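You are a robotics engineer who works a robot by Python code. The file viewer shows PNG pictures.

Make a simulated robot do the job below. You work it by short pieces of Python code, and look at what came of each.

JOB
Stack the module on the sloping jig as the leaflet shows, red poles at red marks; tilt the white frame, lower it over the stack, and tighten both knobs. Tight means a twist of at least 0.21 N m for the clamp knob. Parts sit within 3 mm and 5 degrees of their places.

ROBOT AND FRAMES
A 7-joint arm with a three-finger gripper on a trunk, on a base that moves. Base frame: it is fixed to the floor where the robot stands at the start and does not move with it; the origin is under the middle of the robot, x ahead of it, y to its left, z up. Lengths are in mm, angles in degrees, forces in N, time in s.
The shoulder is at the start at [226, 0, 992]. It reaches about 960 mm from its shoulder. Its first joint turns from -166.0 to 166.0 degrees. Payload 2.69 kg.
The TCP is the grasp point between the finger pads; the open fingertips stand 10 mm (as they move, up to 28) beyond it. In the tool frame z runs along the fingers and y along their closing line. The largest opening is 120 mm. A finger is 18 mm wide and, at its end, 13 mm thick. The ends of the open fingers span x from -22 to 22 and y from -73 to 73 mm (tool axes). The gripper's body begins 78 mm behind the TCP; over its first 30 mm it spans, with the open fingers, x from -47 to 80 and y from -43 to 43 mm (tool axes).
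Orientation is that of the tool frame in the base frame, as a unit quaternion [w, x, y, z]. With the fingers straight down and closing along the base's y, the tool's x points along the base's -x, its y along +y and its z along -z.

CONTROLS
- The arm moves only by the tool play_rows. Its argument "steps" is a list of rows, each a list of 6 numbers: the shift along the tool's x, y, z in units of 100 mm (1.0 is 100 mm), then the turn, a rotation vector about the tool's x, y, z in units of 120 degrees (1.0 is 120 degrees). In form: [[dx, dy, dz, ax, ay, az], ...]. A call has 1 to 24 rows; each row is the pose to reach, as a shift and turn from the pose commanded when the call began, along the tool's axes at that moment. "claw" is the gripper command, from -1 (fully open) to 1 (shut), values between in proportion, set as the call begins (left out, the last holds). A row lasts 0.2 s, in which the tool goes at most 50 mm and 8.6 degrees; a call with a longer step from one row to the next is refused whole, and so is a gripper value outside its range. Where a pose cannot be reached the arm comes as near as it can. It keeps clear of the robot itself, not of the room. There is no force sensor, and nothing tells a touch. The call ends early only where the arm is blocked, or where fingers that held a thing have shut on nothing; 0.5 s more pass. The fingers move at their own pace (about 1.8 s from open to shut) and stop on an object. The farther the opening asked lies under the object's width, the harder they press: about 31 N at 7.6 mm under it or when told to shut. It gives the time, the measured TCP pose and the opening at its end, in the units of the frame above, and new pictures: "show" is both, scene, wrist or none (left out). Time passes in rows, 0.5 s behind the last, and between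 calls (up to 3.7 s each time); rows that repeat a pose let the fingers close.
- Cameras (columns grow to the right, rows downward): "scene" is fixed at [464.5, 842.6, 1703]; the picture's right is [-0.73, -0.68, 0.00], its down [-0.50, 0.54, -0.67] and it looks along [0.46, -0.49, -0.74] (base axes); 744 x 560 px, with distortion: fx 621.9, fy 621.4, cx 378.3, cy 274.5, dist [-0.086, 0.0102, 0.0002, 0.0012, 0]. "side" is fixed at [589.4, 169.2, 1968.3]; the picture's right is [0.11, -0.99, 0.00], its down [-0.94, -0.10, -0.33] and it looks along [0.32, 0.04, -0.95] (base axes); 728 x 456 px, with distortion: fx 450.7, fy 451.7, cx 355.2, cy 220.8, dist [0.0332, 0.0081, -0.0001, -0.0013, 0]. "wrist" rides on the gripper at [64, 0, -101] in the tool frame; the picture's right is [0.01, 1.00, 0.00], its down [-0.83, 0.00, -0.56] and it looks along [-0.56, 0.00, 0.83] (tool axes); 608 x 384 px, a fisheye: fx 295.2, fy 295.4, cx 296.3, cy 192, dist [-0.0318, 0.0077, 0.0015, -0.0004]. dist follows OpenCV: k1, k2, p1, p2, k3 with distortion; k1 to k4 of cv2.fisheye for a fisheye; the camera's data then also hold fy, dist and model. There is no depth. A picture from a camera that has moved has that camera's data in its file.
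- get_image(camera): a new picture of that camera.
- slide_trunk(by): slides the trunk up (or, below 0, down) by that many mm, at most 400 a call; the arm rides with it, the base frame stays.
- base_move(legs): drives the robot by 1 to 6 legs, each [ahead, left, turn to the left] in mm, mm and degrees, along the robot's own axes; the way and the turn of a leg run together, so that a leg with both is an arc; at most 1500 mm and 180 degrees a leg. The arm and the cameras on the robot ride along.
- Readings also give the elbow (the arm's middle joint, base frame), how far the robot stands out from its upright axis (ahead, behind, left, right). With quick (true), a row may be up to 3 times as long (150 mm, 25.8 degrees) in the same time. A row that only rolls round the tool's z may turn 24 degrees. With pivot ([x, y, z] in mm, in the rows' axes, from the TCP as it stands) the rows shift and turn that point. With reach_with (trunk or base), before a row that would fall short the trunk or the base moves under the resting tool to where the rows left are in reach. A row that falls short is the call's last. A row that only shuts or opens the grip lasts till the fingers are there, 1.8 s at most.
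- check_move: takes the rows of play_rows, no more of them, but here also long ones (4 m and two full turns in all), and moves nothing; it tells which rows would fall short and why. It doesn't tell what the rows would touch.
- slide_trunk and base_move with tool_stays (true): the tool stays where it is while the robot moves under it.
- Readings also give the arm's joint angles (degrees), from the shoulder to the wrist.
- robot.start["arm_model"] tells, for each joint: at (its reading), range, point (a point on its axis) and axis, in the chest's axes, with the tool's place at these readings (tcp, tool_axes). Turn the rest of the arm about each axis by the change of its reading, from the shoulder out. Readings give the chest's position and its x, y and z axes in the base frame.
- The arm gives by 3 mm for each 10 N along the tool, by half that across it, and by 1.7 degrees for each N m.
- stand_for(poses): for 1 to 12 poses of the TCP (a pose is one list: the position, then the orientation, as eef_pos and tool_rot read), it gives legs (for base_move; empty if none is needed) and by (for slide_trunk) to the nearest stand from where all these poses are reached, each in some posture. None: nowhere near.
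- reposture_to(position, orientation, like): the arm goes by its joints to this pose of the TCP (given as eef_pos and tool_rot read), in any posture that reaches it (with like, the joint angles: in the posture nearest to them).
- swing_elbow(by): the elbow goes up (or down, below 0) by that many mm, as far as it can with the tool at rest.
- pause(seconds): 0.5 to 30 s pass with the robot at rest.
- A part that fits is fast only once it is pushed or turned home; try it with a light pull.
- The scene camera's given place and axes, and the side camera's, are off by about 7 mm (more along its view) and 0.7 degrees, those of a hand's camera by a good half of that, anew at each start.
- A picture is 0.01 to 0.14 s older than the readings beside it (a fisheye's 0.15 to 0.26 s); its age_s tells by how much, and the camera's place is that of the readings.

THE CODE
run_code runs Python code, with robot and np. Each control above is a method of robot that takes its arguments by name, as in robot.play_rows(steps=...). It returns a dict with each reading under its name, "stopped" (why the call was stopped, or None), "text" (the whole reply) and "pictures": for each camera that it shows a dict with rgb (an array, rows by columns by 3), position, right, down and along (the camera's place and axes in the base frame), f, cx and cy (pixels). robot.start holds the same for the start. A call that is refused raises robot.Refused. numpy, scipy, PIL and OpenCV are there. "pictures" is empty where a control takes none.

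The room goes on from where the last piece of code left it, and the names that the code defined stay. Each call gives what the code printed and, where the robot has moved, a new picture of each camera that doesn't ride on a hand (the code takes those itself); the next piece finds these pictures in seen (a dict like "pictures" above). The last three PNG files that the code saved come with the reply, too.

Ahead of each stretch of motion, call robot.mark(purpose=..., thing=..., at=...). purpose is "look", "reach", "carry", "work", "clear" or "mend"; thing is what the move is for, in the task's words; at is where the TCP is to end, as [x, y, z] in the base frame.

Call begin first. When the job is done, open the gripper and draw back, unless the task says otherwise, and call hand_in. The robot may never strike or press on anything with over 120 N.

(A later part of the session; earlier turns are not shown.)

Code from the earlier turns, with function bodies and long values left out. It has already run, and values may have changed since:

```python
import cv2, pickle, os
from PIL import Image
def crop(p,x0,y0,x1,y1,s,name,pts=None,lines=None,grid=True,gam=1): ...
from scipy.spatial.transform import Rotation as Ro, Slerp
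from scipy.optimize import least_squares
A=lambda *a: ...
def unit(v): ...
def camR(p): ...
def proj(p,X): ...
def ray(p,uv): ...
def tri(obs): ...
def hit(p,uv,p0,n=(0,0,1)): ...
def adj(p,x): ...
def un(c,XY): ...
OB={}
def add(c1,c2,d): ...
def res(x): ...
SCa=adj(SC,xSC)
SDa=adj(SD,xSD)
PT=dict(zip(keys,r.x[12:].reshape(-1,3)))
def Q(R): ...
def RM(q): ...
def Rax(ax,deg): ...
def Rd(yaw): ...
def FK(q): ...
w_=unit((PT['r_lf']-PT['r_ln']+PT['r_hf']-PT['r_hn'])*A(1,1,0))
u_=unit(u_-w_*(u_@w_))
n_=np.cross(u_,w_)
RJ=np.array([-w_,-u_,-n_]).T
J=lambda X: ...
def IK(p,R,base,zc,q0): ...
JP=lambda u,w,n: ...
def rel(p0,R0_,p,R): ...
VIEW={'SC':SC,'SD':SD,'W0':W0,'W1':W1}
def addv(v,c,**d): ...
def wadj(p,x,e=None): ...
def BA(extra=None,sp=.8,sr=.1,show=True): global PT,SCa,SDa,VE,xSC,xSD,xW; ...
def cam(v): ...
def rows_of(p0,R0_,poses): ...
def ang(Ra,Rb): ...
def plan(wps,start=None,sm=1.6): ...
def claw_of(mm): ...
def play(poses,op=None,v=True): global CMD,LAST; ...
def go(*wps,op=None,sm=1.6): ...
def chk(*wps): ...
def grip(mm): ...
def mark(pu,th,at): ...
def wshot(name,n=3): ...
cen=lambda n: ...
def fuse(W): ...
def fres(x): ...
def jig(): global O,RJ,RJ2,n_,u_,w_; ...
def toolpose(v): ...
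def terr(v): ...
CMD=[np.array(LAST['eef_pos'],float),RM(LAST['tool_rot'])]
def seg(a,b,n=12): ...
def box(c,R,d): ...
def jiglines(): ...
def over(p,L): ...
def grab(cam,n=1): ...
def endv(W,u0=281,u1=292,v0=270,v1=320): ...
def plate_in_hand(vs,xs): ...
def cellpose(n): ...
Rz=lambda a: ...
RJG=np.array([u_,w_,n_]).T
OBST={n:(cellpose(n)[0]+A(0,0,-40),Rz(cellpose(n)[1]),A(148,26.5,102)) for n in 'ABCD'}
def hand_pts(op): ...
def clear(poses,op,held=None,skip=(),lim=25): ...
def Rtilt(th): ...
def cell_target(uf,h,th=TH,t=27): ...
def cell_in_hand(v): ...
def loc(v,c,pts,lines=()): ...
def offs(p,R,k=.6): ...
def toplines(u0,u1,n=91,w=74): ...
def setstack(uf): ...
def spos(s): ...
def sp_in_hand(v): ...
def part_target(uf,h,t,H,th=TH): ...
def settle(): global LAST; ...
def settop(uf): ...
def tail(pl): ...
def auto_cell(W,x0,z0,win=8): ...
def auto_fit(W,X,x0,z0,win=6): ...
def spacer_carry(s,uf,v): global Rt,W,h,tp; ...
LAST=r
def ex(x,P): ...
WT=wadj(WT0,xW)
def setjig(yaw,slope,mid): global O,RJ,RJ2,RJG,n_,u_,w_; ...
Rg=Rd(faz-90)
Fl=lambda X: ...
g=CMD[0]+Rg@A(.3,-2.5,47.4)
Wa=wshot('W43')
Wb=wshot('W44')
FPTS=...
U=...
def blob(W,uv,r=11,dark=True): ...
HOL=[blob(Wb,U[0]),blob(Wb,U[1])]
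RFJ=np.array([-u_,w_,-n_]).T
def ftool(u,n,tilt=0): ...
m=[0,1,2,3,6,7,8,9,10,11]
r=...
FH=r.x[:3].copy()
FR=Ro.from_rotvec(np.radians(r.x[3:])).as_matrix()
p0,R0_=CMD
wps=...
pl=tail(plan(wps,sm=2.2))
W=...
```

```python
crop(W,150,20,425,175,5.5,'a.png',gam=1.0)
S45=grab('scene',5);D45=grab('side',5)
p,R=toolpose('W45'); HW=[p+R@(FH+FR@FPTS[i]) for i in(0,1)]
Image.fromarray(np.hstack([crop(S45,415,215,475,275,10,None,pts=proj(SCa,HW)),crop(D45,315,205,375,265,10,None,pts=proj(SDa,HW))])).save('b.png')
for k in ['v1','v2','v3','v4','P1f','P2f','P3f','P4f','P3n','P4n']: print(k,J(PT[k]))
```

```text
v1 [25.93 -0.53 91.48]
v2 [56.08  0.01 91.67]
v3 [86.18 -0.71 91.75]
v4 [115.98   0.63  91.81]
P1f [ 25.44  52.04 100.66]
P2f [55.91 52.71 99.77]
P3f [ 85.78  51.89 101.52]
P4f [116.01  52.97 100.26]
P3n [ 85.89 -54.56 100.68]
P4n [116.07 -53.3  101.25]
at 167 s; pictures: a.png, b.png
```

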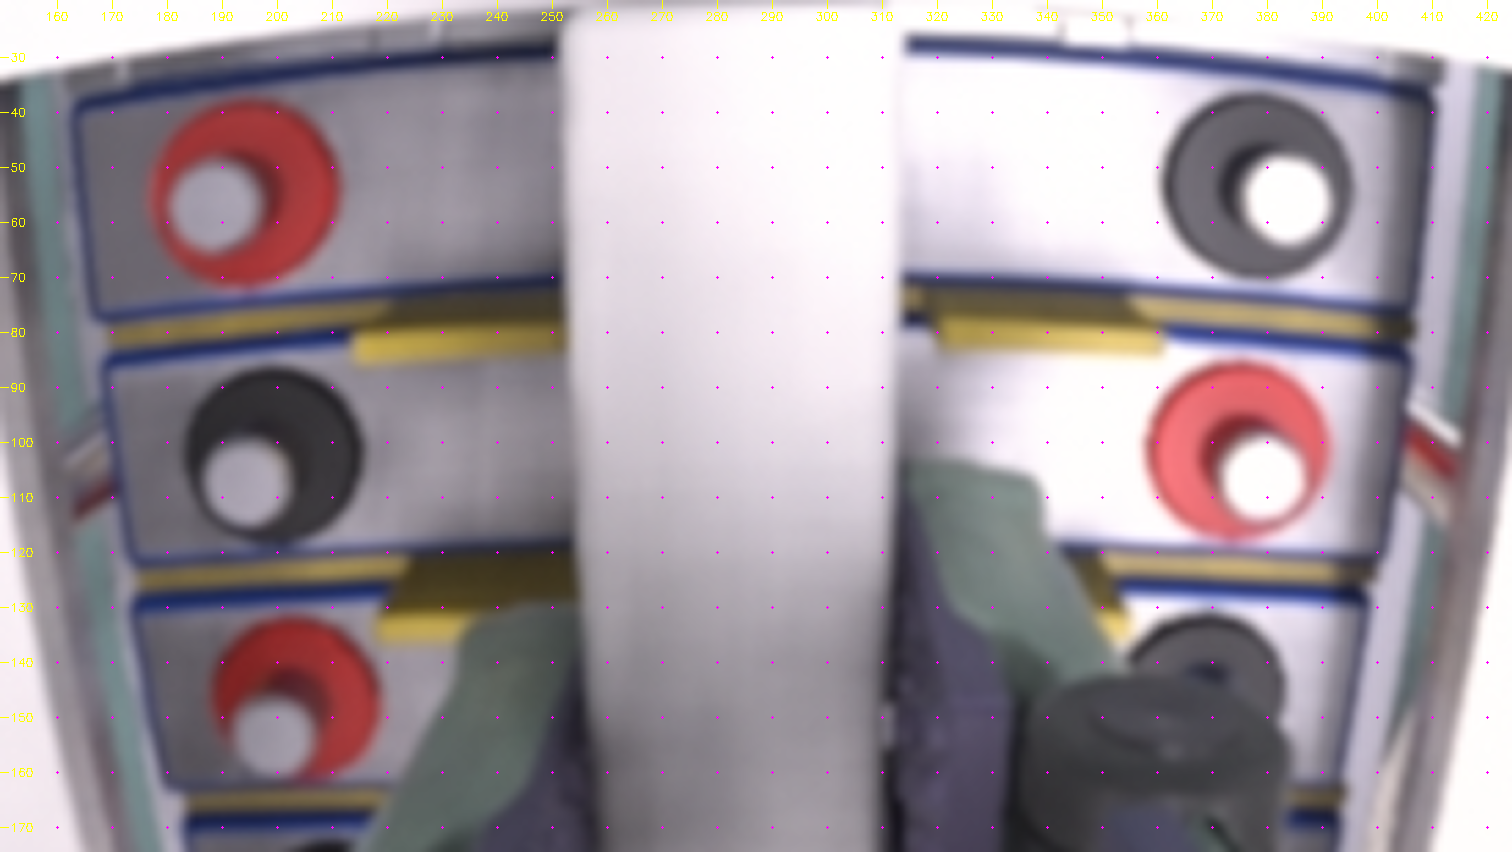

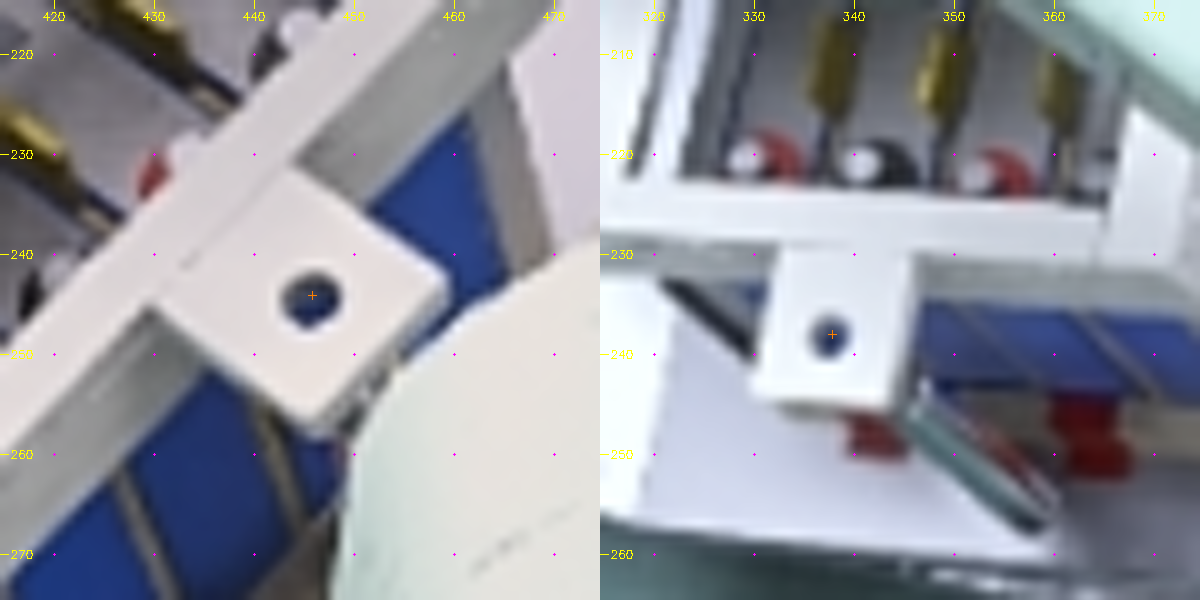

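```python
c=(150,20,5.5)
cc=[(25.7,-.8),(56.0,-.2),(86.0,-1.1)]
pts=[((cc[0][0],cc[0][1]-53.1,101),(214,206)),((cc[0][0],cc[0][1]+53.1,101),(1287,199)),((cc[1][0],cc[1][1]-53.1,101),(247,483)),((cc[1][0],cc[1][1]+53.1,101),(1263,476)),((cc[2][0],cc[2][1]-53.1,101),(274,736)),
 ((cc[0][0],cc[0][1]-53.1,93),(245,194)),((cc[0][0],cc[0][1]+53.1,93),(1258,185)),((cc[1][0],cc[1][1]-53.1,93),(274,456)),((cc[1][0],cc[1][1]+53.1,93),(1238,450)),((cc[2][0],cc[2][1]-53.1,93),(297,699))]
p,R=loc('W45',c,pts)
for i in(0,1): print('hole',J(p+R@(FH+FR@FPTS[i])))
print('rot',np.degrees(Ro.from_matrix(RFJ.T@R@FR).as_rotvec()))
X,e=tri([(SCa,un((415,215,10),(312,299))),(SDa,un((315,205,10),(229,336)))]); print('near hole by fixed cams',J(X),e)
print('pn_t resid',proj(SCa,PT['pn_t'])-un((335,170,6),(680,472)),proj(SDa,PT['pn_t'])-OB['pn_t'][1])
```

```text
res [0.4, -0.4, -1.0, -0.6, 0.6, -0.4, -0.5, 0.0, 0.7, -0.5, -0.8, -0.2, 0.3, 0.1, -0.5, 0.6, 0.6, 0.9, -0.2, 0.8]
W45 tool-cmd [ 0.04  1.36 -0.62] [ 0.03 -0.23  0.08]
tool in jig [ 68.87  -0.97 160.8 ]
hole [  69.87 -103.03  127.49]
hole [ 69.9  103.17 128.34]
rot [-0.24  0.05  0.01]
near hole by fixed cams [  69.91 -103.34  127.97] 0.0423395331190477
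pn_t resid [[-0.12 -0.03]] [[0.36 0.33]]
at 167 s; pictures: none, as the robot has not moved
```

```python
Rp=CMD[1]@Rax((1,0,0),.15)
go((CMD[0]+u_*1.5-n_*3.5,Rp,3),(CMD[0]+u_*1.5-n_*7,Rp,2),sm=1.2); settle()
def track(Wa,Wb,uvs,pred,r=9):
    out=[]
    for a,b in zip(uvs,pred):
        T=cv2.resize(cv2.getRectSubPix(Wa['rgb'],(2*r+1,2*r+1),tuple(map(float,a))),None,fx=5,fy=5,interpolation=cv2.INTER_CUBIC)
        I=cv2.resize(cv2.getRectSubPix(Wb['rgb'],(2*r+13,2*r+13),tuple(map(float,b))),None,fx=5,fy=5,interpolation=cv2.INTER_CUBIC)
        m=cv2.matchTemplate(I,T,cv2.TM_CCOEFF_NORMED); _,s,_,l=cv2.minMaxLoc(m); out.append(b+(np.array(l)-30)/5)
    return out
def frame_check(v):
    W=wshot(v,5); fuse(W); hs=[blob(W,HOL[i]) for i in(0,1)]; print('holes moved',hs[0]-HOL[0],hs[1]-HOL[1])
    uv=track(VIEW['W45'],W,[un((150,20,5.5),a) for k,a in pts[:5]],proj(cam(v),[JP(*k) for k,a in pts[:5]]))
    p,R=loc(v,(0,0,1),[(k,a) for (k,_),a in zip(pts,uv)])
    for i in(0,1): print('hole',J(p+R@(FH+FR@FPTS[i])))
    S_=grab('scene',5);D_=grab('side',5); HW=[p+R@(FH+FR@FPTS[i]) for i in(0,1)]
    Image.fromarray(np.vstack([np.hstack([crop(S_,415,225,475,275,10,None,pts=proj(SCa,HW)),crop(D_,315,215,375,265,10,None,pts=proj(SDa,HW))]),np.hstack([crop(W,79,127,139,177,10,None),crop(W,439,127,499,177,10,None)])])).save('b.png')
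    return p,R
p,R=frame_check('W46')
```

```text
t 168.6 rows 5 cmd [ 972.86  242.67 1017.38] err [-0.06  0.43  0.42] rot [ 0.06 -0.2  -0.27] open 22.1 q [ 42. 119. -64. 120. -63. 114. -29.] chest 994.0
read-cmd [-0.06  0.53  0.52]
W46 cam in cmd [  65.38   -1.76 -101.01] in read [  65.2    -1.89 -100.26]
holes moved [ 0.39 -0.07] [0.34 0.46]
res [-0.1, -0.3, -0.5, -0.3, 0.3, -0.1, -0.0, 0.5, 0.2, 0.2]
W46 tool-cmd [-0.79  0.42 -1.56] [ 0.04 -0.13 -0.11]
tool in jig [ 70.97  -1.72 152.56]
hole [  71.72 -103.96  119.81]
hole [ 72.25 102.24 119.54]
at 169 s; pictures: scene, side, b.png
```

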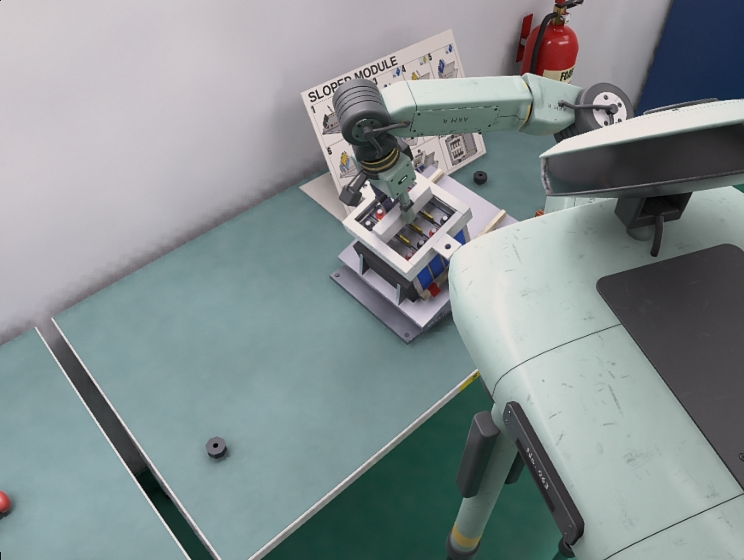

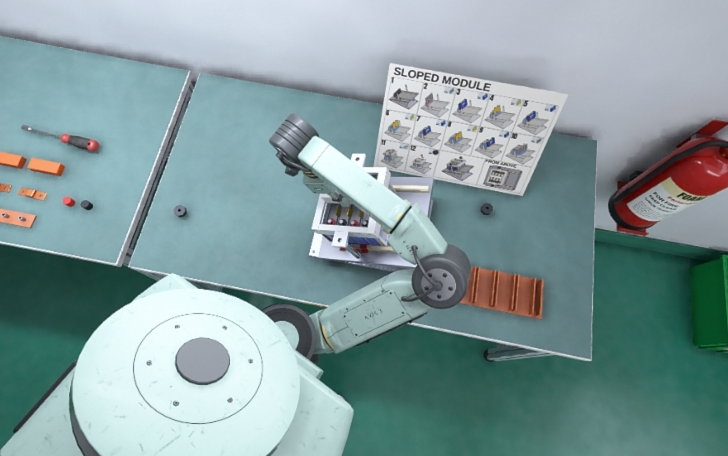

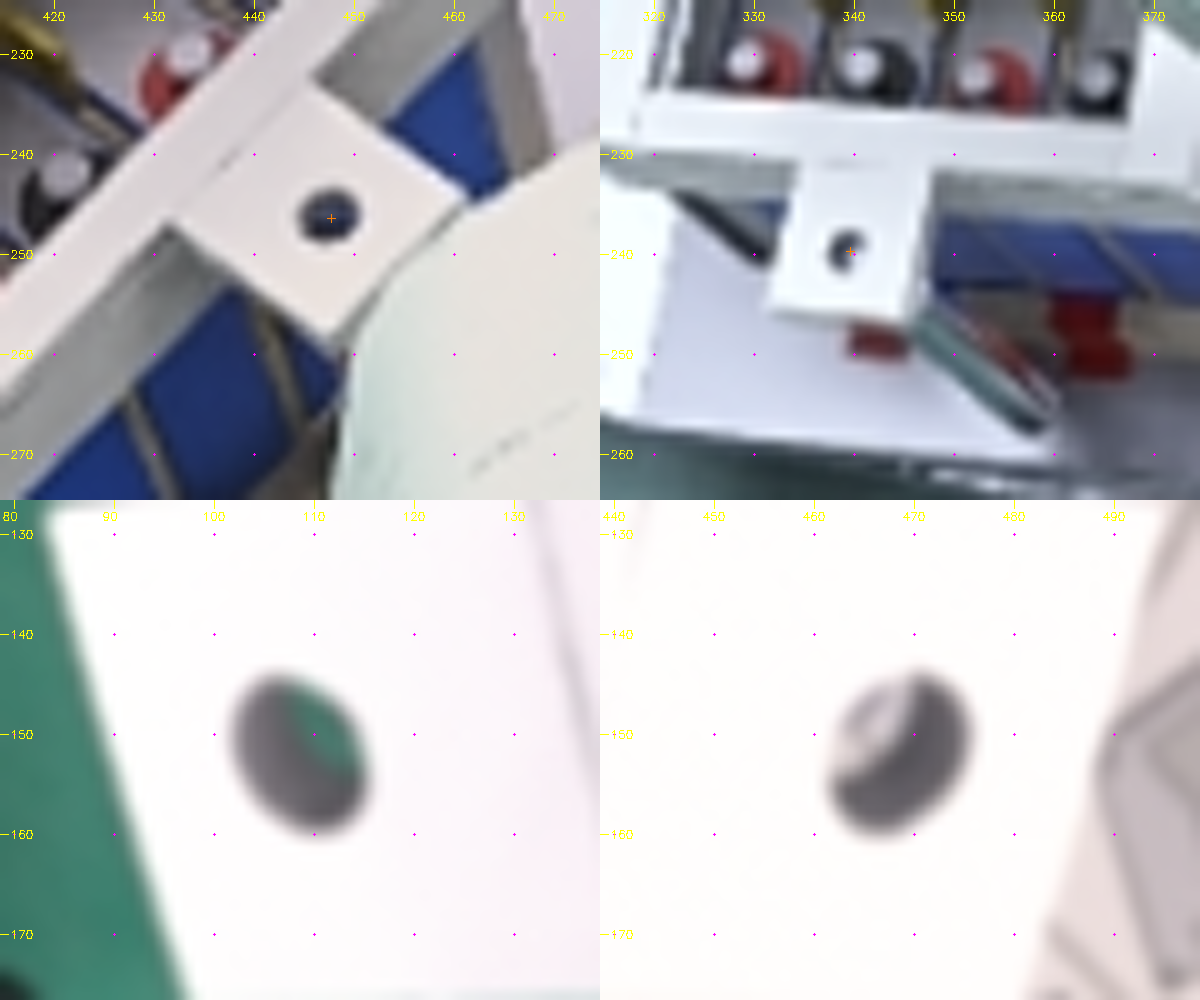

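```python
go((CMD[0]+w_*.4-u_*.2-n_*7,Rp,2),sm=1.2)
p,R=frame_check('W47')
```

```text
t 170.6 rows 5 cmd [ 973.08  240.31 1010.78] err [0.72 0.49 0.32] rot [ 0.06 -0.2  -0.27] open 22.1 q [ 42. 118. -64. 121. -63. 114. -29.] chest 994.0
W47 cam in cmd [  66.28   -0.95 -101.25] in read [  66.01   -1.86 -100.68]
holes moved [-0.09 -0.42] [0.13 0.23]
res [-0.2, -0.5, -0.4, -0.5, 0.2, -0.1, -0.1, 0.7, 0.6, 0.3]
W47 tool-cmd [-0.57  1.3  -1.28] [ 0.13 -0.11 -0.1 ]
tool in jig [ 70.03  -1.18 146.14]
hole [  70.77 -103.43  113.42]
hole [ 71.22 102.77 113.08]
at 171 s; pictures: scene, side, b.png
```

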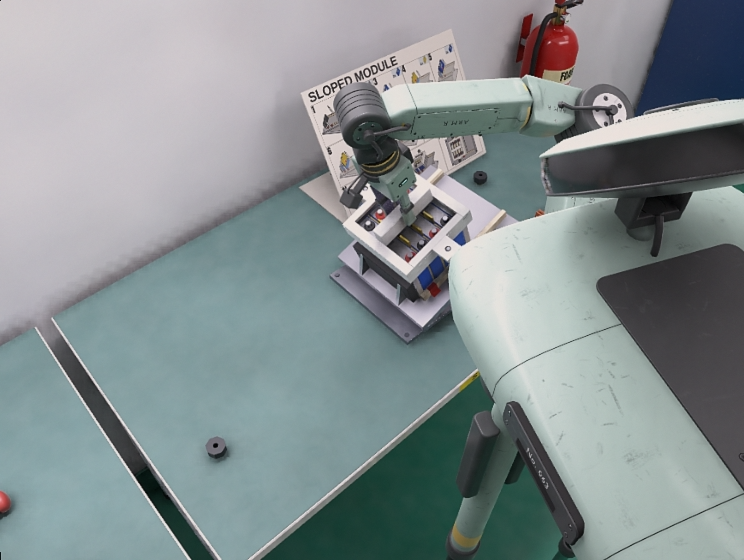

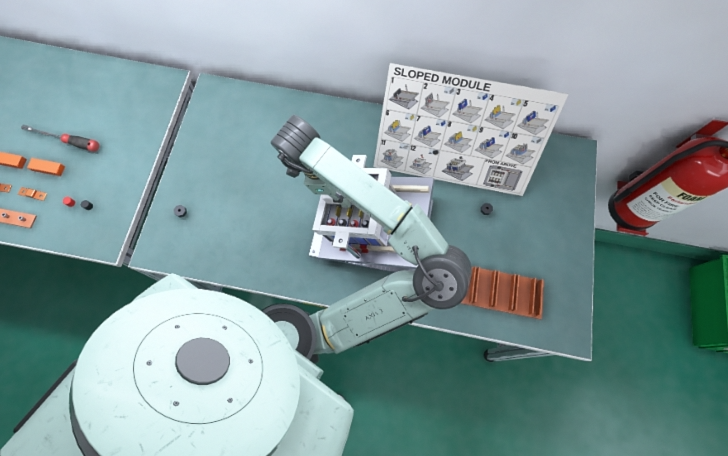

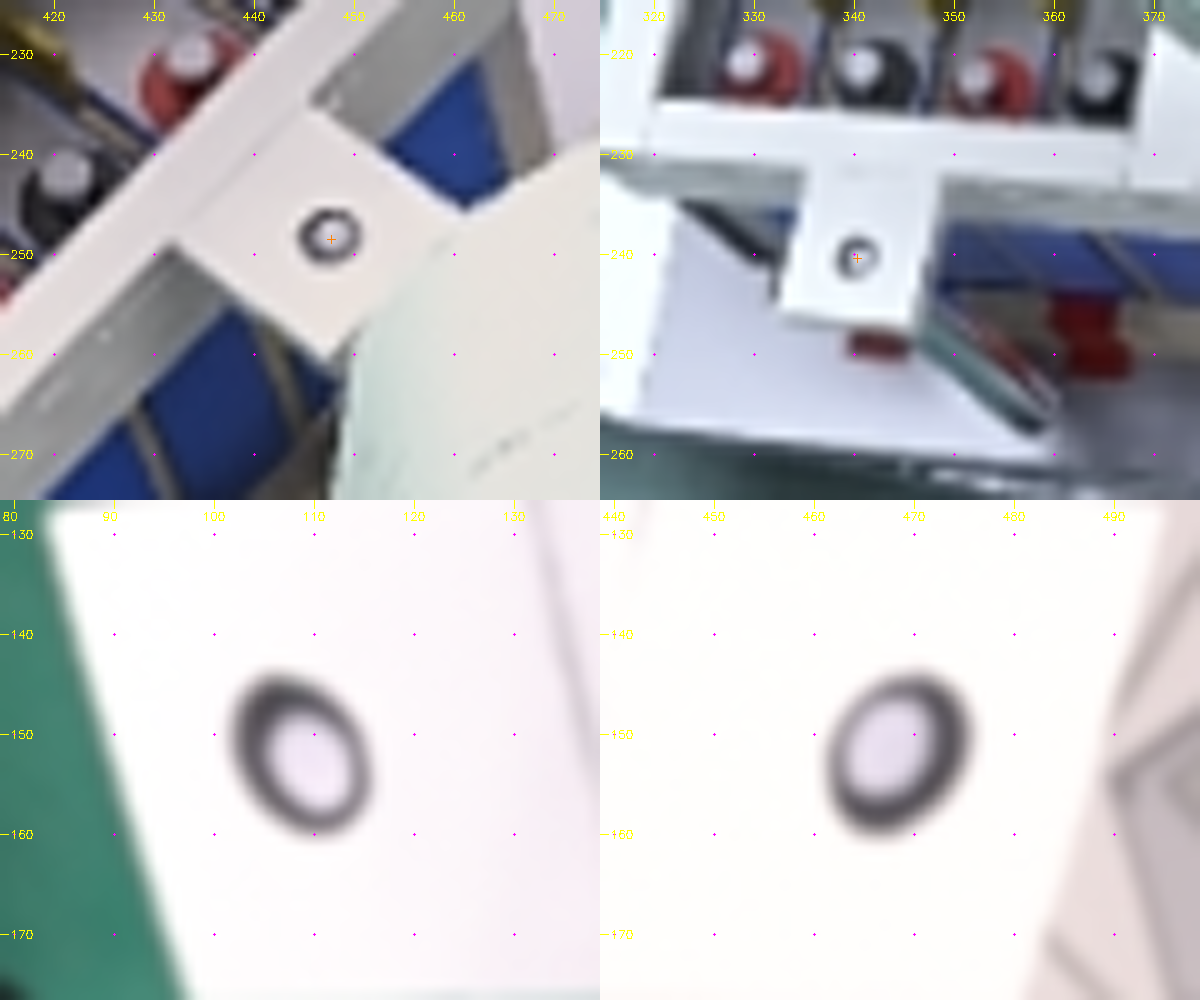

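```python
go((CMD[0]+u_*.3-n_*7.5,Rp,2.5),sm=1.2)
mark('clear','white frame',CMD[0]+n_*20)
grip(28); settle()
W=wshot('W48',5); fuse(W)
uv=track(VIEW['W45'],W,[un((150,20,5.5),a) for k,a in pts[:5]],proj(cam('W48'),[JP(*k) for k,a in pts[:5]]))
p,R=loc('W48',(0,0,1),[(k,a) for (k,_),a in zip(pts,uv)])
fl=lambda n:box(JP(71.4,0,n),RJG,A(34.6,237.6,0))+box(JP(71.4,0,n),RJG,A(122,136,0))
crop(W,0,0,608,300,2.5,'a.png',gam=1.5,lines=over(cam('W48'),fl(97)))
```

```text
t 171.6 rows 5 cmd [ 972.85  237.34 1003.89] err [ 1.05 -0.04  2.01] rot [ 0.06 -0.17 -0.11] open 22.1 q [ 42. 118. -65. 121. -64. 113. -29.] chest 994.0
t 172.2 rows 1 cmd [ 972.85  237.34 1003.89] err [ 1.25 -0.04  2.01] rot [ 0.06 -0.17 -0.11] open 27.3 q [ 42. 118. -65. 121. -64. 113. -29.] chest 994.1
read-cmd [ 1.15 -0.04  1.91]
W48 cam in cmd [  66.42    0.45 -101.94] in read [  67.19   -0.69 -100.06]
res [-0.4, -0.5, -0.5, -0.2, 0.3, -0.1, -0.1, 0.6, 0.6, 0.2]
W48 tool-cmd [-0.12  0.43 -0.76] [ 0.05 -0.07 -0.07]
tool in jig [ 71.3   -0.66 138.82]
at 173 s; pictures: scene, side, a.png
```

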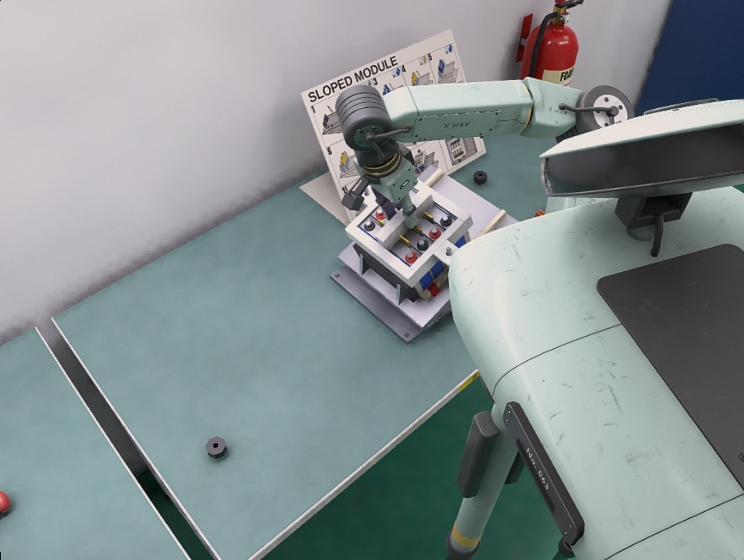

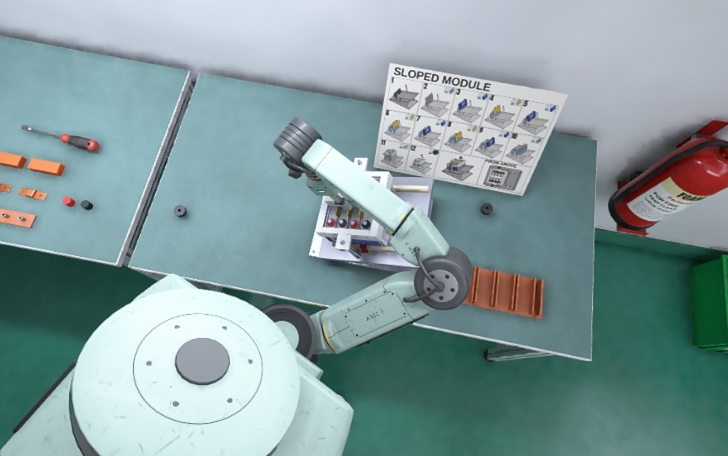

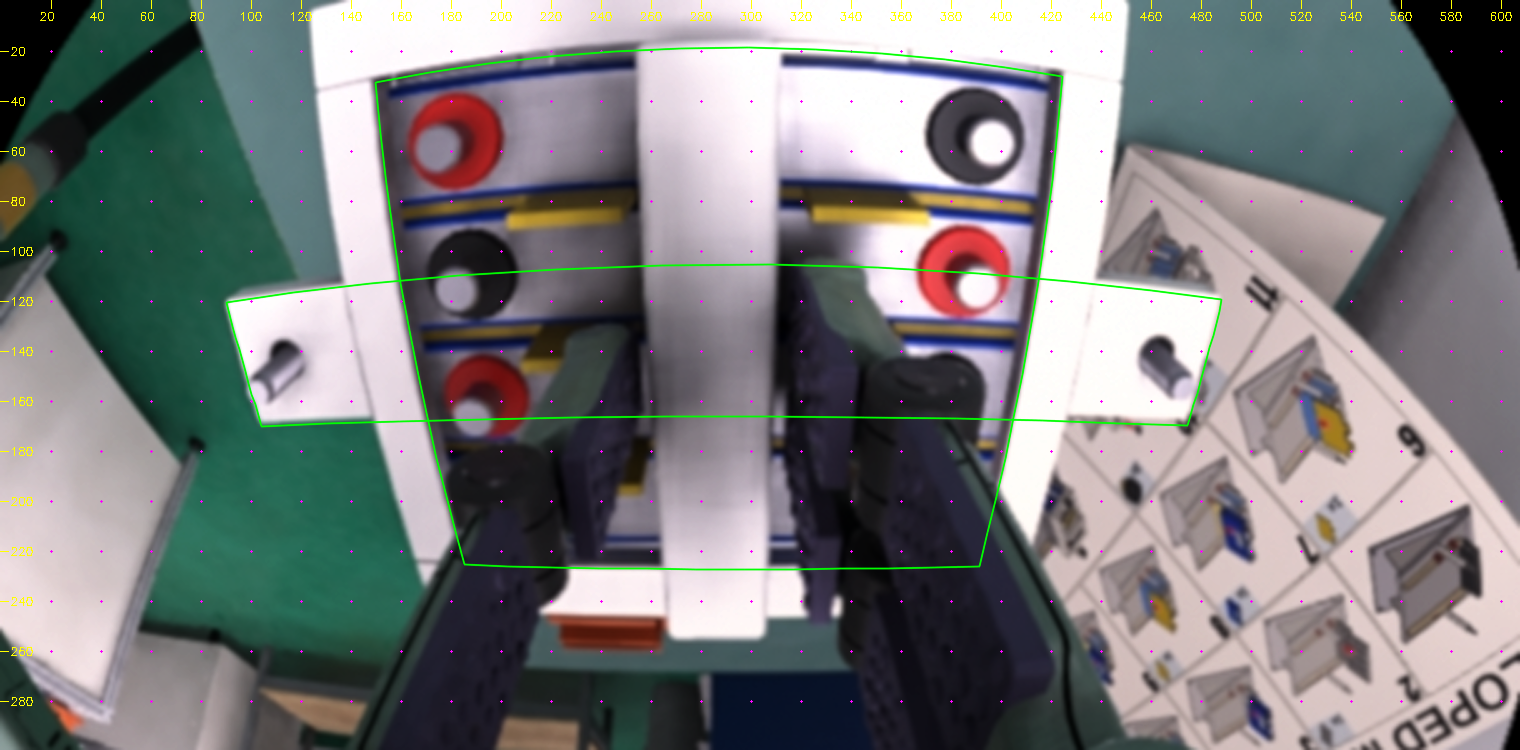

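```python
def octa(C,uvs,z,n=(0,0,1),ax=None):
    X=np.array([hit(C,u,z,n) for u in uvs]); c=X.mean(0); d=X-c
    if ax is not None: d=d@ax
    a=np.arctan2(d[:,1],d[:,0]); return c,np.degrees(np.angle(np.exp(8j*a).mean()))/8,np.linalg.norm(d,axis=1).mean()
kc,ka,kr=octa(cam('W27'),[un((0,0,2.5),a) for a in [(980,63),(1017,79),(1032,117),(1019,152),(984,166),(946,151),(929,113),(944,78)]],PT['K1'][2]); print(kc,ka,kr,PT['K1'])
del OBST['F']; OBST['frame']=(JP(71,0,82),RJG,A(160,165,30)); OBST['ears']=(JP(71,0,94),RJG,A(35,238,6)); OBST['bar']=(JP(71,0,109),RJG,A(122,22,26))
yaw=ka+22.5+45*np.round((17-ka-22.5)/45); print(yaw)
Rg=Rd(yaw); g=PT['K1']+A(-.7,0,45); p0,R0_=CMD; S=Slerp([0,1],Ro.from_matrix([R0_,Rg]))
wps=[(p0+n_*24,R0_@Rax((0,1,0),5),14),(A(968,330,1030),Rd(-72),35),(g+A(0,-20,50),Rd(yaw-5),45),(g,Rg,22)]
chk(*wps); pl=tail(plan(wps,sm=1.8))
if clear(pl,50,skip=('tabs',))>2.5:
    mark('reach','first knob',g-A(0,0,35)); play(pl,50); print(LAST['elbow'])
    W=wshot('W49',5); fuse(W)
    crop(W,200,70,370,220,7,'a.png',pts=proj(WT,[[0,.6,45]]))
```

```text
[949.37 690.32 818.8 ] 0.8684422527373051 16.034494250682908 [949.73 690.26 818.8 ]
23.368442252737307
every row is in reach
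rows 22 clearance {'stack': (22.8, 1), 'poles': (9.8, 1), 'frame': (15.2, 1), 'ears': (15.2, 1), 'bar': (13.5, 1), 'K1': (16.4, 22)}
t 177.3 rows 22 cmd [949.03 690.26 863.8 ] err [0.47 1.34 0.5 ] rot [-0.09 -0.14 -0.05] open 49.6 q [ -26.   99.  -82.  103.  -79.   96. -101.] chest 994.0
[987.2, 338.0, 1055.7]
W49 cam in cmd [  63.81    1.91 -101.1 ] in read [  64.62    0.57 -100.7 ]
at 177 s; pictures: scene, side, a.png
```

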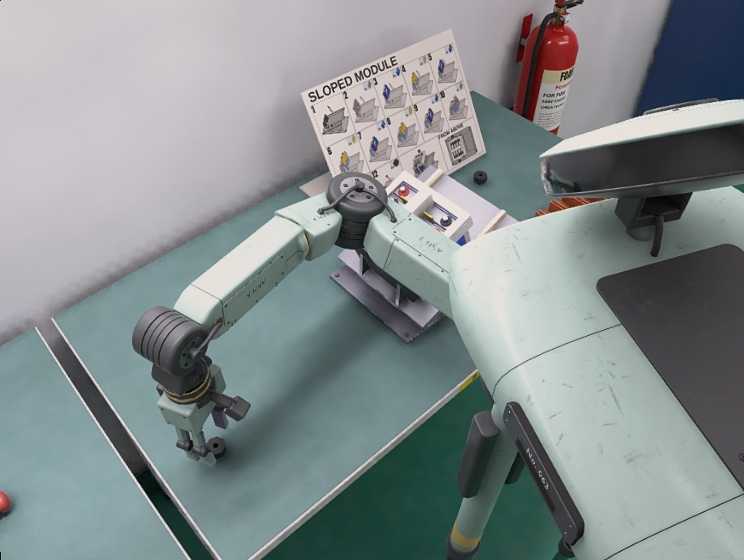

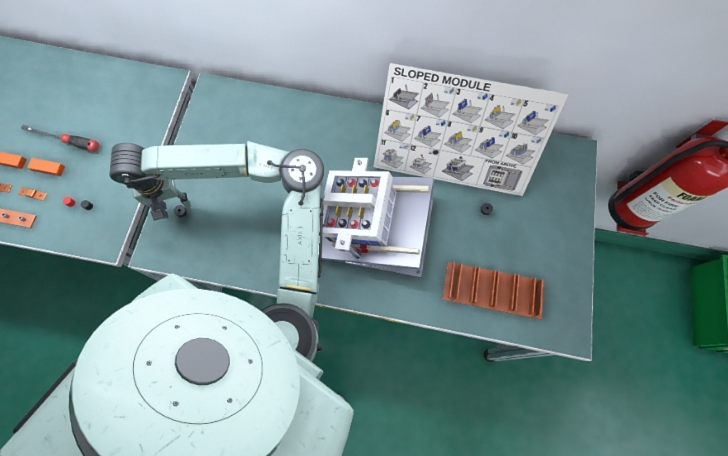

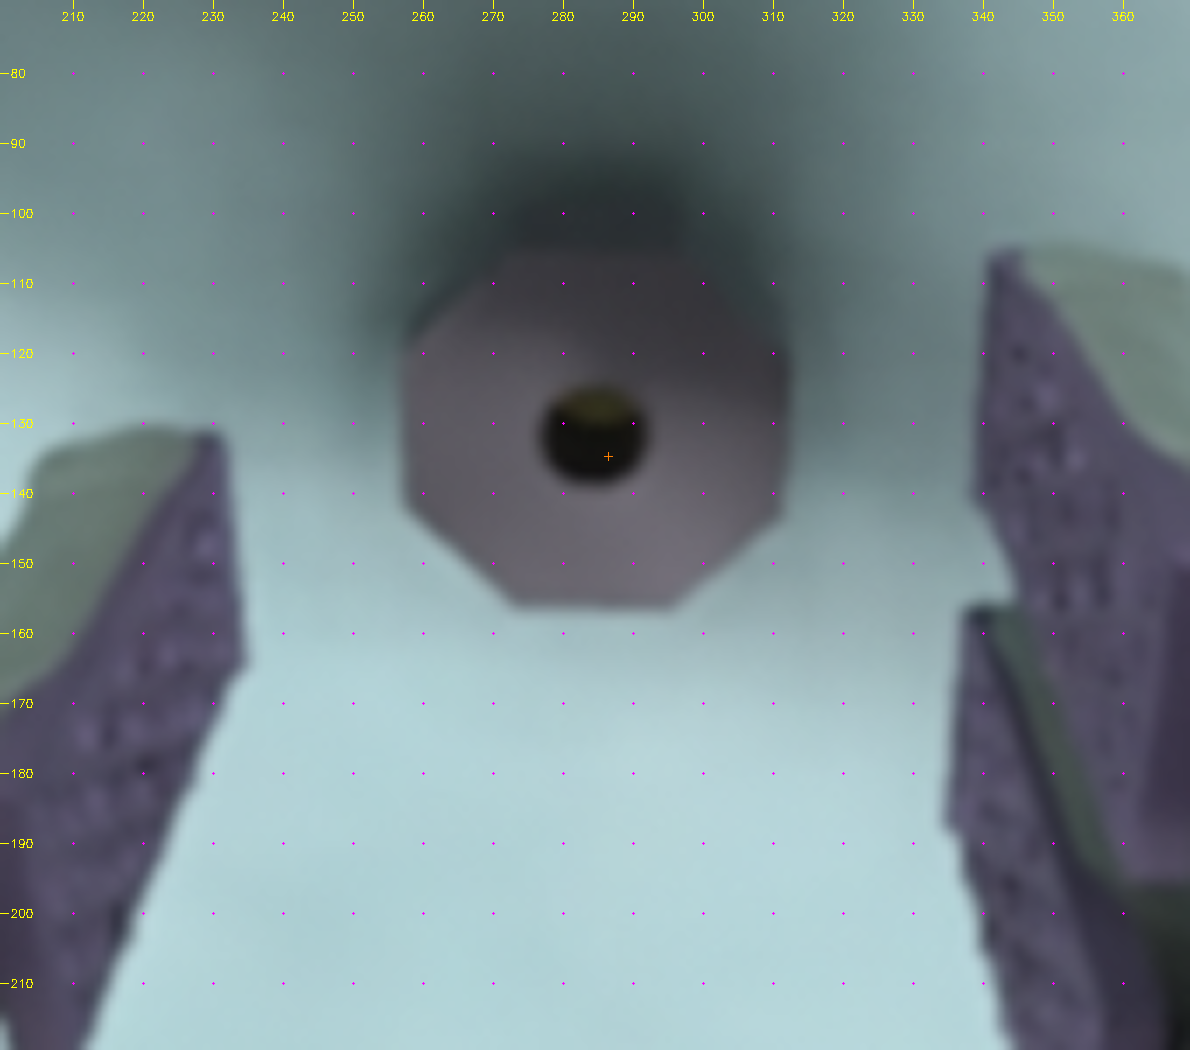

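```python
def knob_in_hand(uvs,z0):
    a=np.radians(np.array([-22.5,22.5,67.5,112.5,157.5,202.5,247.5,292.5])); m=[i for i,u in enumerate(uvs) if u is not None]
    r=least_squares(lambda x:np.r_[(proj(WT,np.c_[x[0]+KR*np.cos(a+np.radians(x[3])),x[1]+KR*np.sin(a+np.radians(x[3])),np.full(8,x[2])])[m]-np.array([uvs[i] for i in m])).ravel()/.3,(x[2]-z0)/1.],[0,0,z0,0]); print('knob',r.x,np.abs(r.fun[:-1]).max()*.3); return r.x
KR=16.1; c=(200,70,7)
k=knob_in_hand([un(c,a) for a in [(514,246),(678,248),(792,357),(785,514),(673,611),(513,608),(402,506),(399,351)]],45.5)
g=CMD[0]+Rg@A(k[0],k[1]-.6,k[2]-10.5)
r=robot.swing_elbow(by=100); LAST=r; print(r['elbow'],r['joint angles'],np.array(r['eef_pos'])-CMD[0],r['stopped'])
W=wshot('W50',5); fuse(W)
print(track(VIEW['W49'],W,[un(c,(594,436))],[un(c,(594,436))])[0]-un(c,(594,436)))
```

```text
knob [ 1.56 -0.47 45.76  1.09] 0.6719856231939049
[959.4, 332.8, 1142.7] [-25.2, 115.3, -94.5, 103.1, -66.2, 80.5, -106.1] [ 2.67  1.04 -0.4 ] None
W50 cam in cmd [ 63.3    0.81 -99.7 ] in read [  66.01    0.47 -100.2 ]
[-1.   1.4]
at 179 s; pictures: scene, side
```

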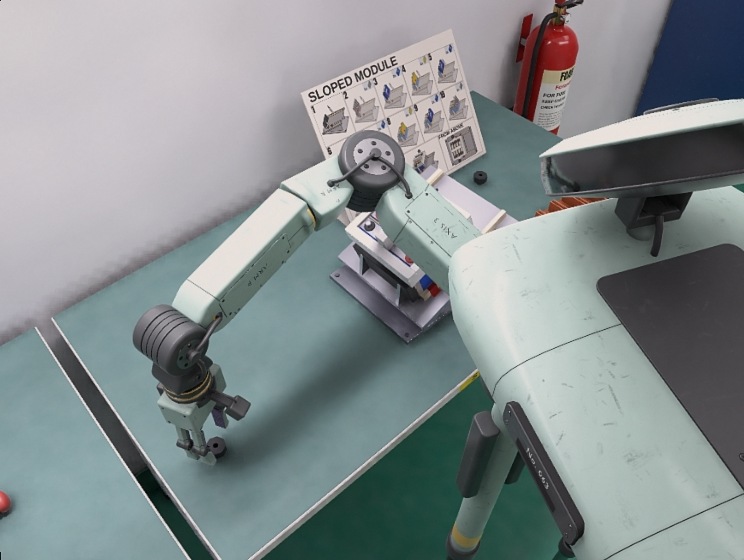

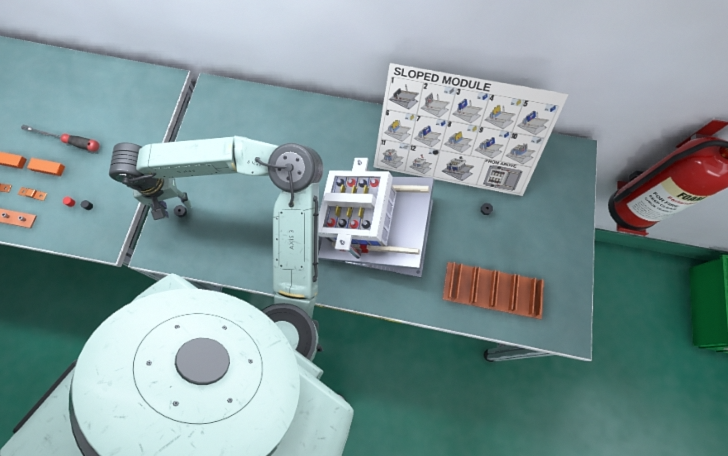

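```python
g=CMD[0]+Rg@A(.75,-1.6,45.8-10.8); Rg=Rg@Rz(1.1)
go((g,Rg,12)); grip(0); print(LAST['elbow'])
W=wshot('W51',5); fuse(W)
crop(W,215,100,355,220,8,'a.png',pts=proj(WT,[[0,.6,10.8]]),gam=.7)
```

```text
t 179.9 rows 5 cmd [948.97 688.49 828.8 ] err [ 1.93  0.31 -0.3 ] rot [-0.22 -0.04 -0.37] open 49.6 q [ -25.  108.  -93.  105.  -74.   83. -102.] chest 993.5
t 180.9 rows 1 cmd [948.97 688.49 828.8 ] err [1.83 0.51 0.  ] rot [-0.11 -0.02 -0.37] open 29.0 q [ -25.  108.  -93.  105.  -74.   83. -102.] chest 993.5
[980.0, 331.1, 1098.9]
W51 cam in cmd [  62.59    0.67 -100.4 ] in read [  64.51    0.29 -100.38]
at 181 s; pictures: scene, side, a.png
```

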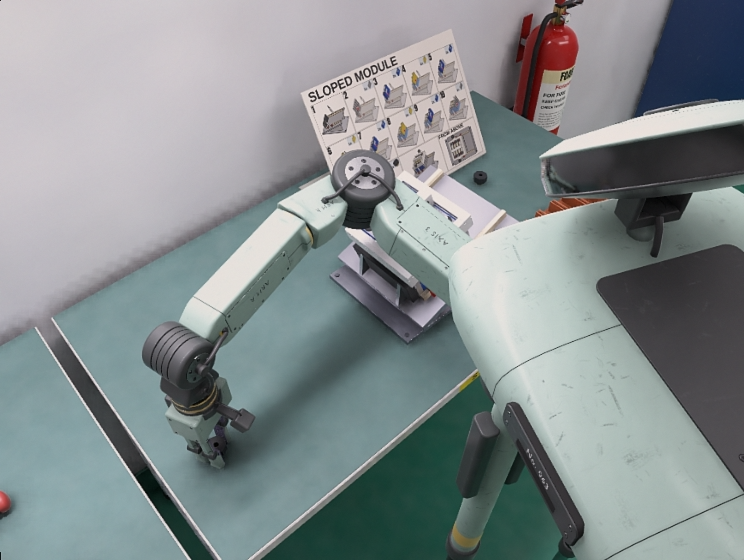

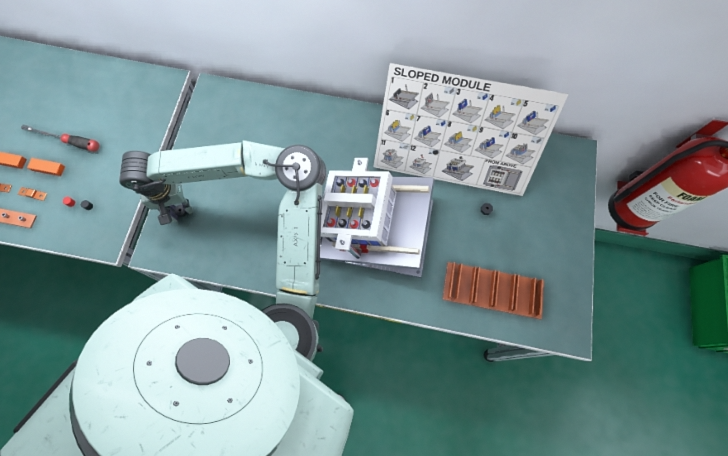

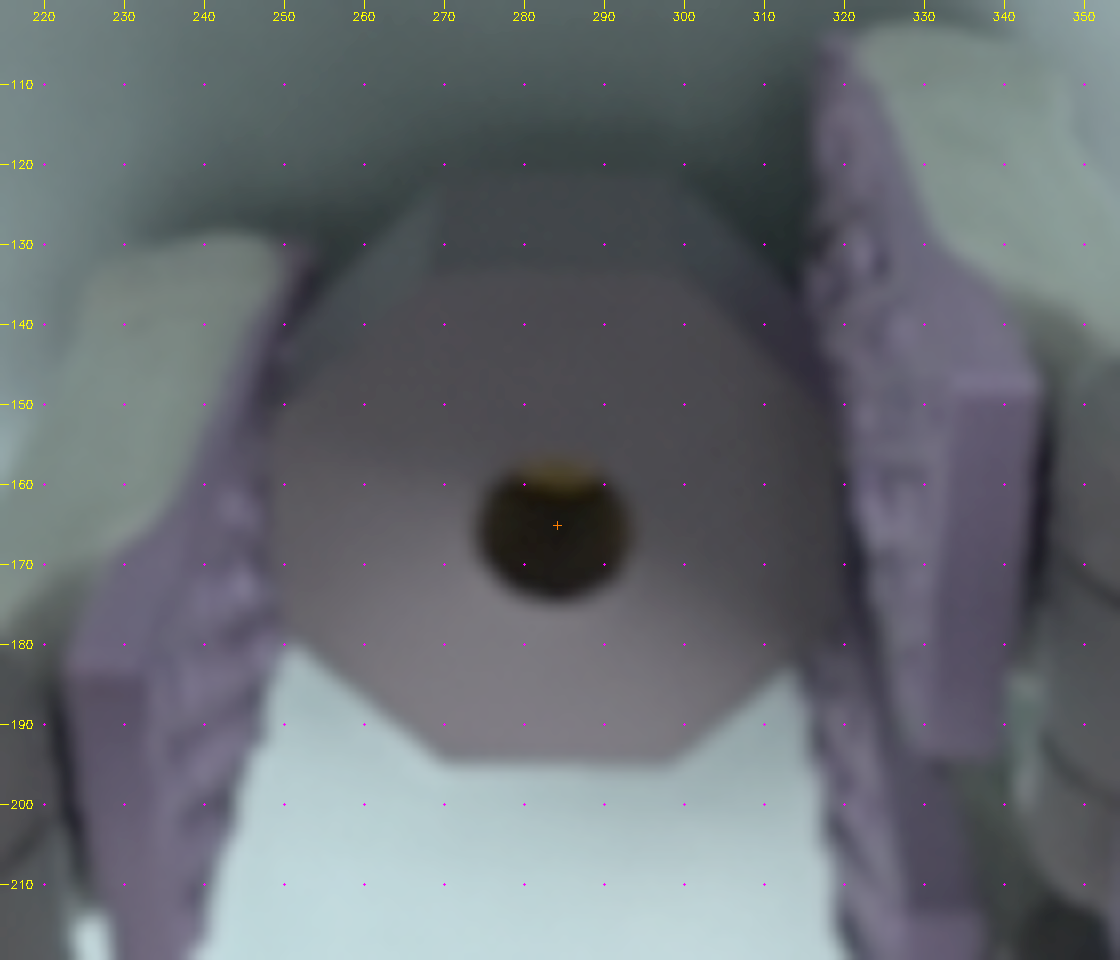

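```python
c=(215,100,8); KR=16.1
KH=knob_in_hand([un(c,a) if a else None for a in [(428,272),(672,272),None,(797,664),(668,769),(444,766),(297,645),None]],10.8)
KHOLE=un(c,(554,532)); print(hit(WT,KHOLE,KH[2]))
del OBST['K1']
Rk=RJ@Rz(-40); SN=PT['pn_t'].copy(); p0,R0_=CMD; S=Slerp([0,1],Ro.from_matrix([R0_,Rk]))
hv=SN+n_*38.5
wps=[(p0+A(0,-5,35),R0_,16),(A(892,330,1022),S(.6).as_matrix(),36),(hv+n_*12,S(.93).as_matrix(),26),(hv,Rk,8)]
chk(*wps,*[(hv-n_*(8+i*2),Rk@Rz(80*i)) for i in range(5)]); pl=tail(plan(wps,sm=2.2))
if clear(pl,30,(A(0,0,21),A(30,30,21)),skip=('table',))>3:
    mark('carry','first knob',SN+n_*30); play(pl); settle()
    W=wshot('W52',5); fuse(W)
    fl=lambda n,u=70.5:box(JP(u,0,n),RJG,A(34.6,237.6,0))+box(JP(u,0,n),RJG,A(122,136,0))+box(JP(u,0,n),RJG,A(158.6,164.6,0))
    crop(W,0,0,608,340,2.5,'a.png',gam=1.3,lines=over(cam('W52'),fl(97)))
```

```text
knob [-1.05  0.19 11.    0.84] 2.92058430256634
[-0.55  0.4  11.  ]
every row is in reach
rows 21 clearance {'postn': (9.5, 21), 'frame': (22.4, 21), 'ears': (22.4, 21)}
t 185.3 rows 21 cmd [ 871.14  249.68 1014.5 ] err [-0.14  1.12  0.8 ] rot [-0.15 -0.42  0.13] open 29.0 q [  51.  117.  -50.  135.  -50.  115. -150.] chest 993.6
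read-cmd [-0.14  1.22  0.5 ]
W52 cam in cmd [  64.19    1.68 -102.38] in read [  64.15    0.1  -101.77]
at 186 s; pictures: scene, side, a.png
```

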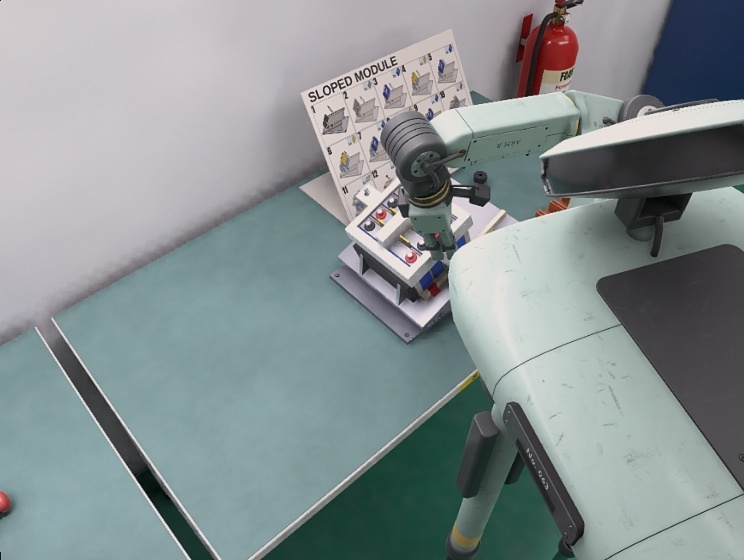

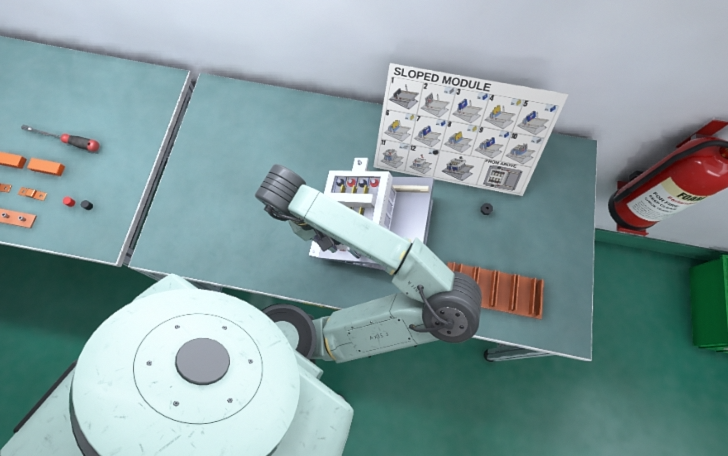

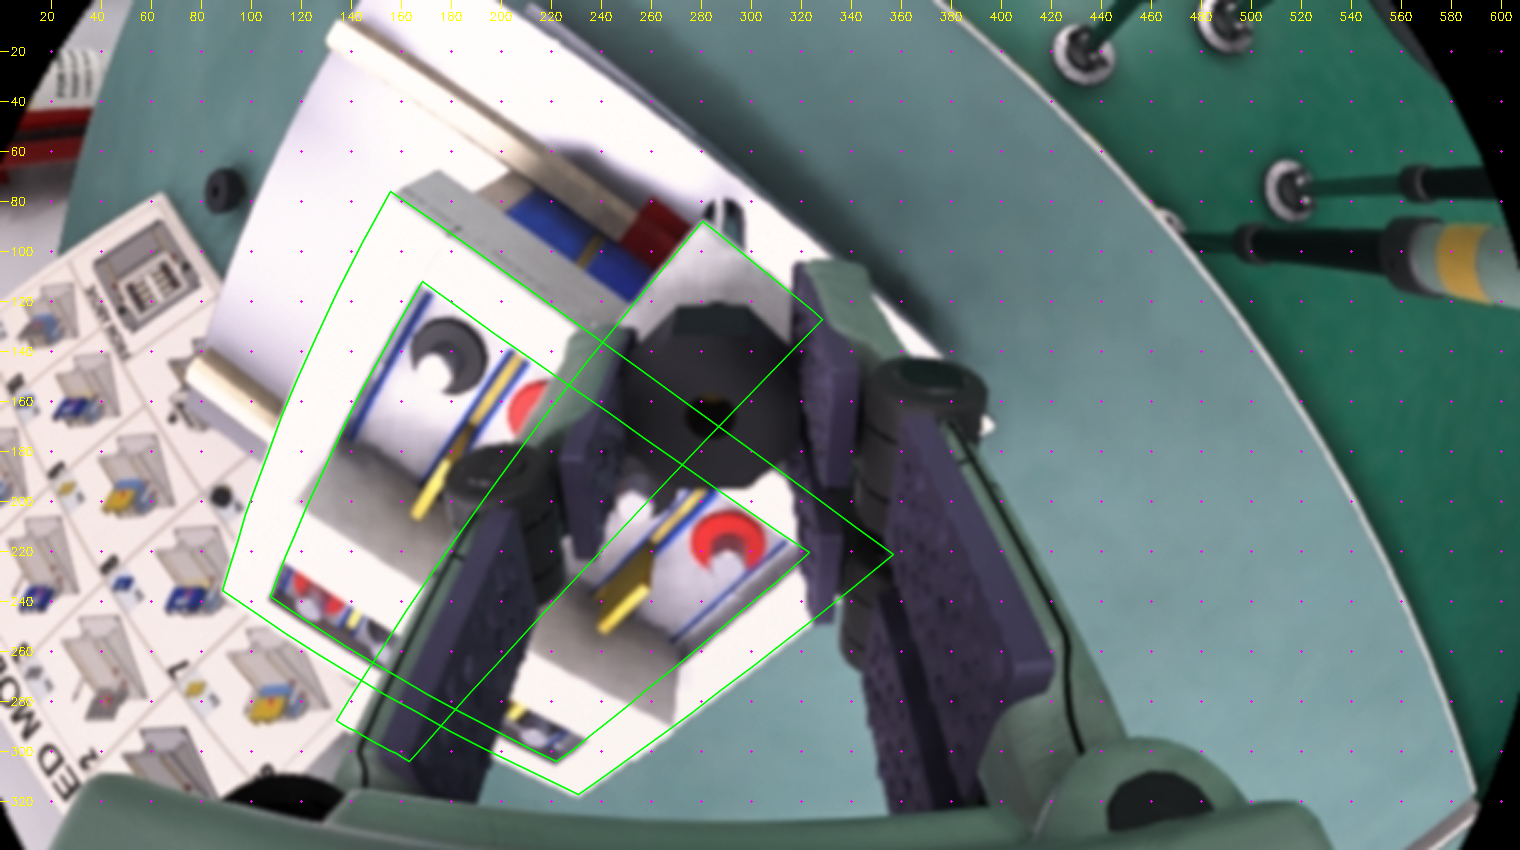

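```python
crop(W,140,55,340,245,6,'a.png',gam=1.5)
Image.fromarray(np.hstack([crop(VIEW['W48'],80,100,160,180,8,None,gam=1.5),crop(VIEW['W48'],418,100,498,180,8,None,gam=1.5)])).save('b.png')
```

```text
at 186 s; pictures: a.png, b.png
```

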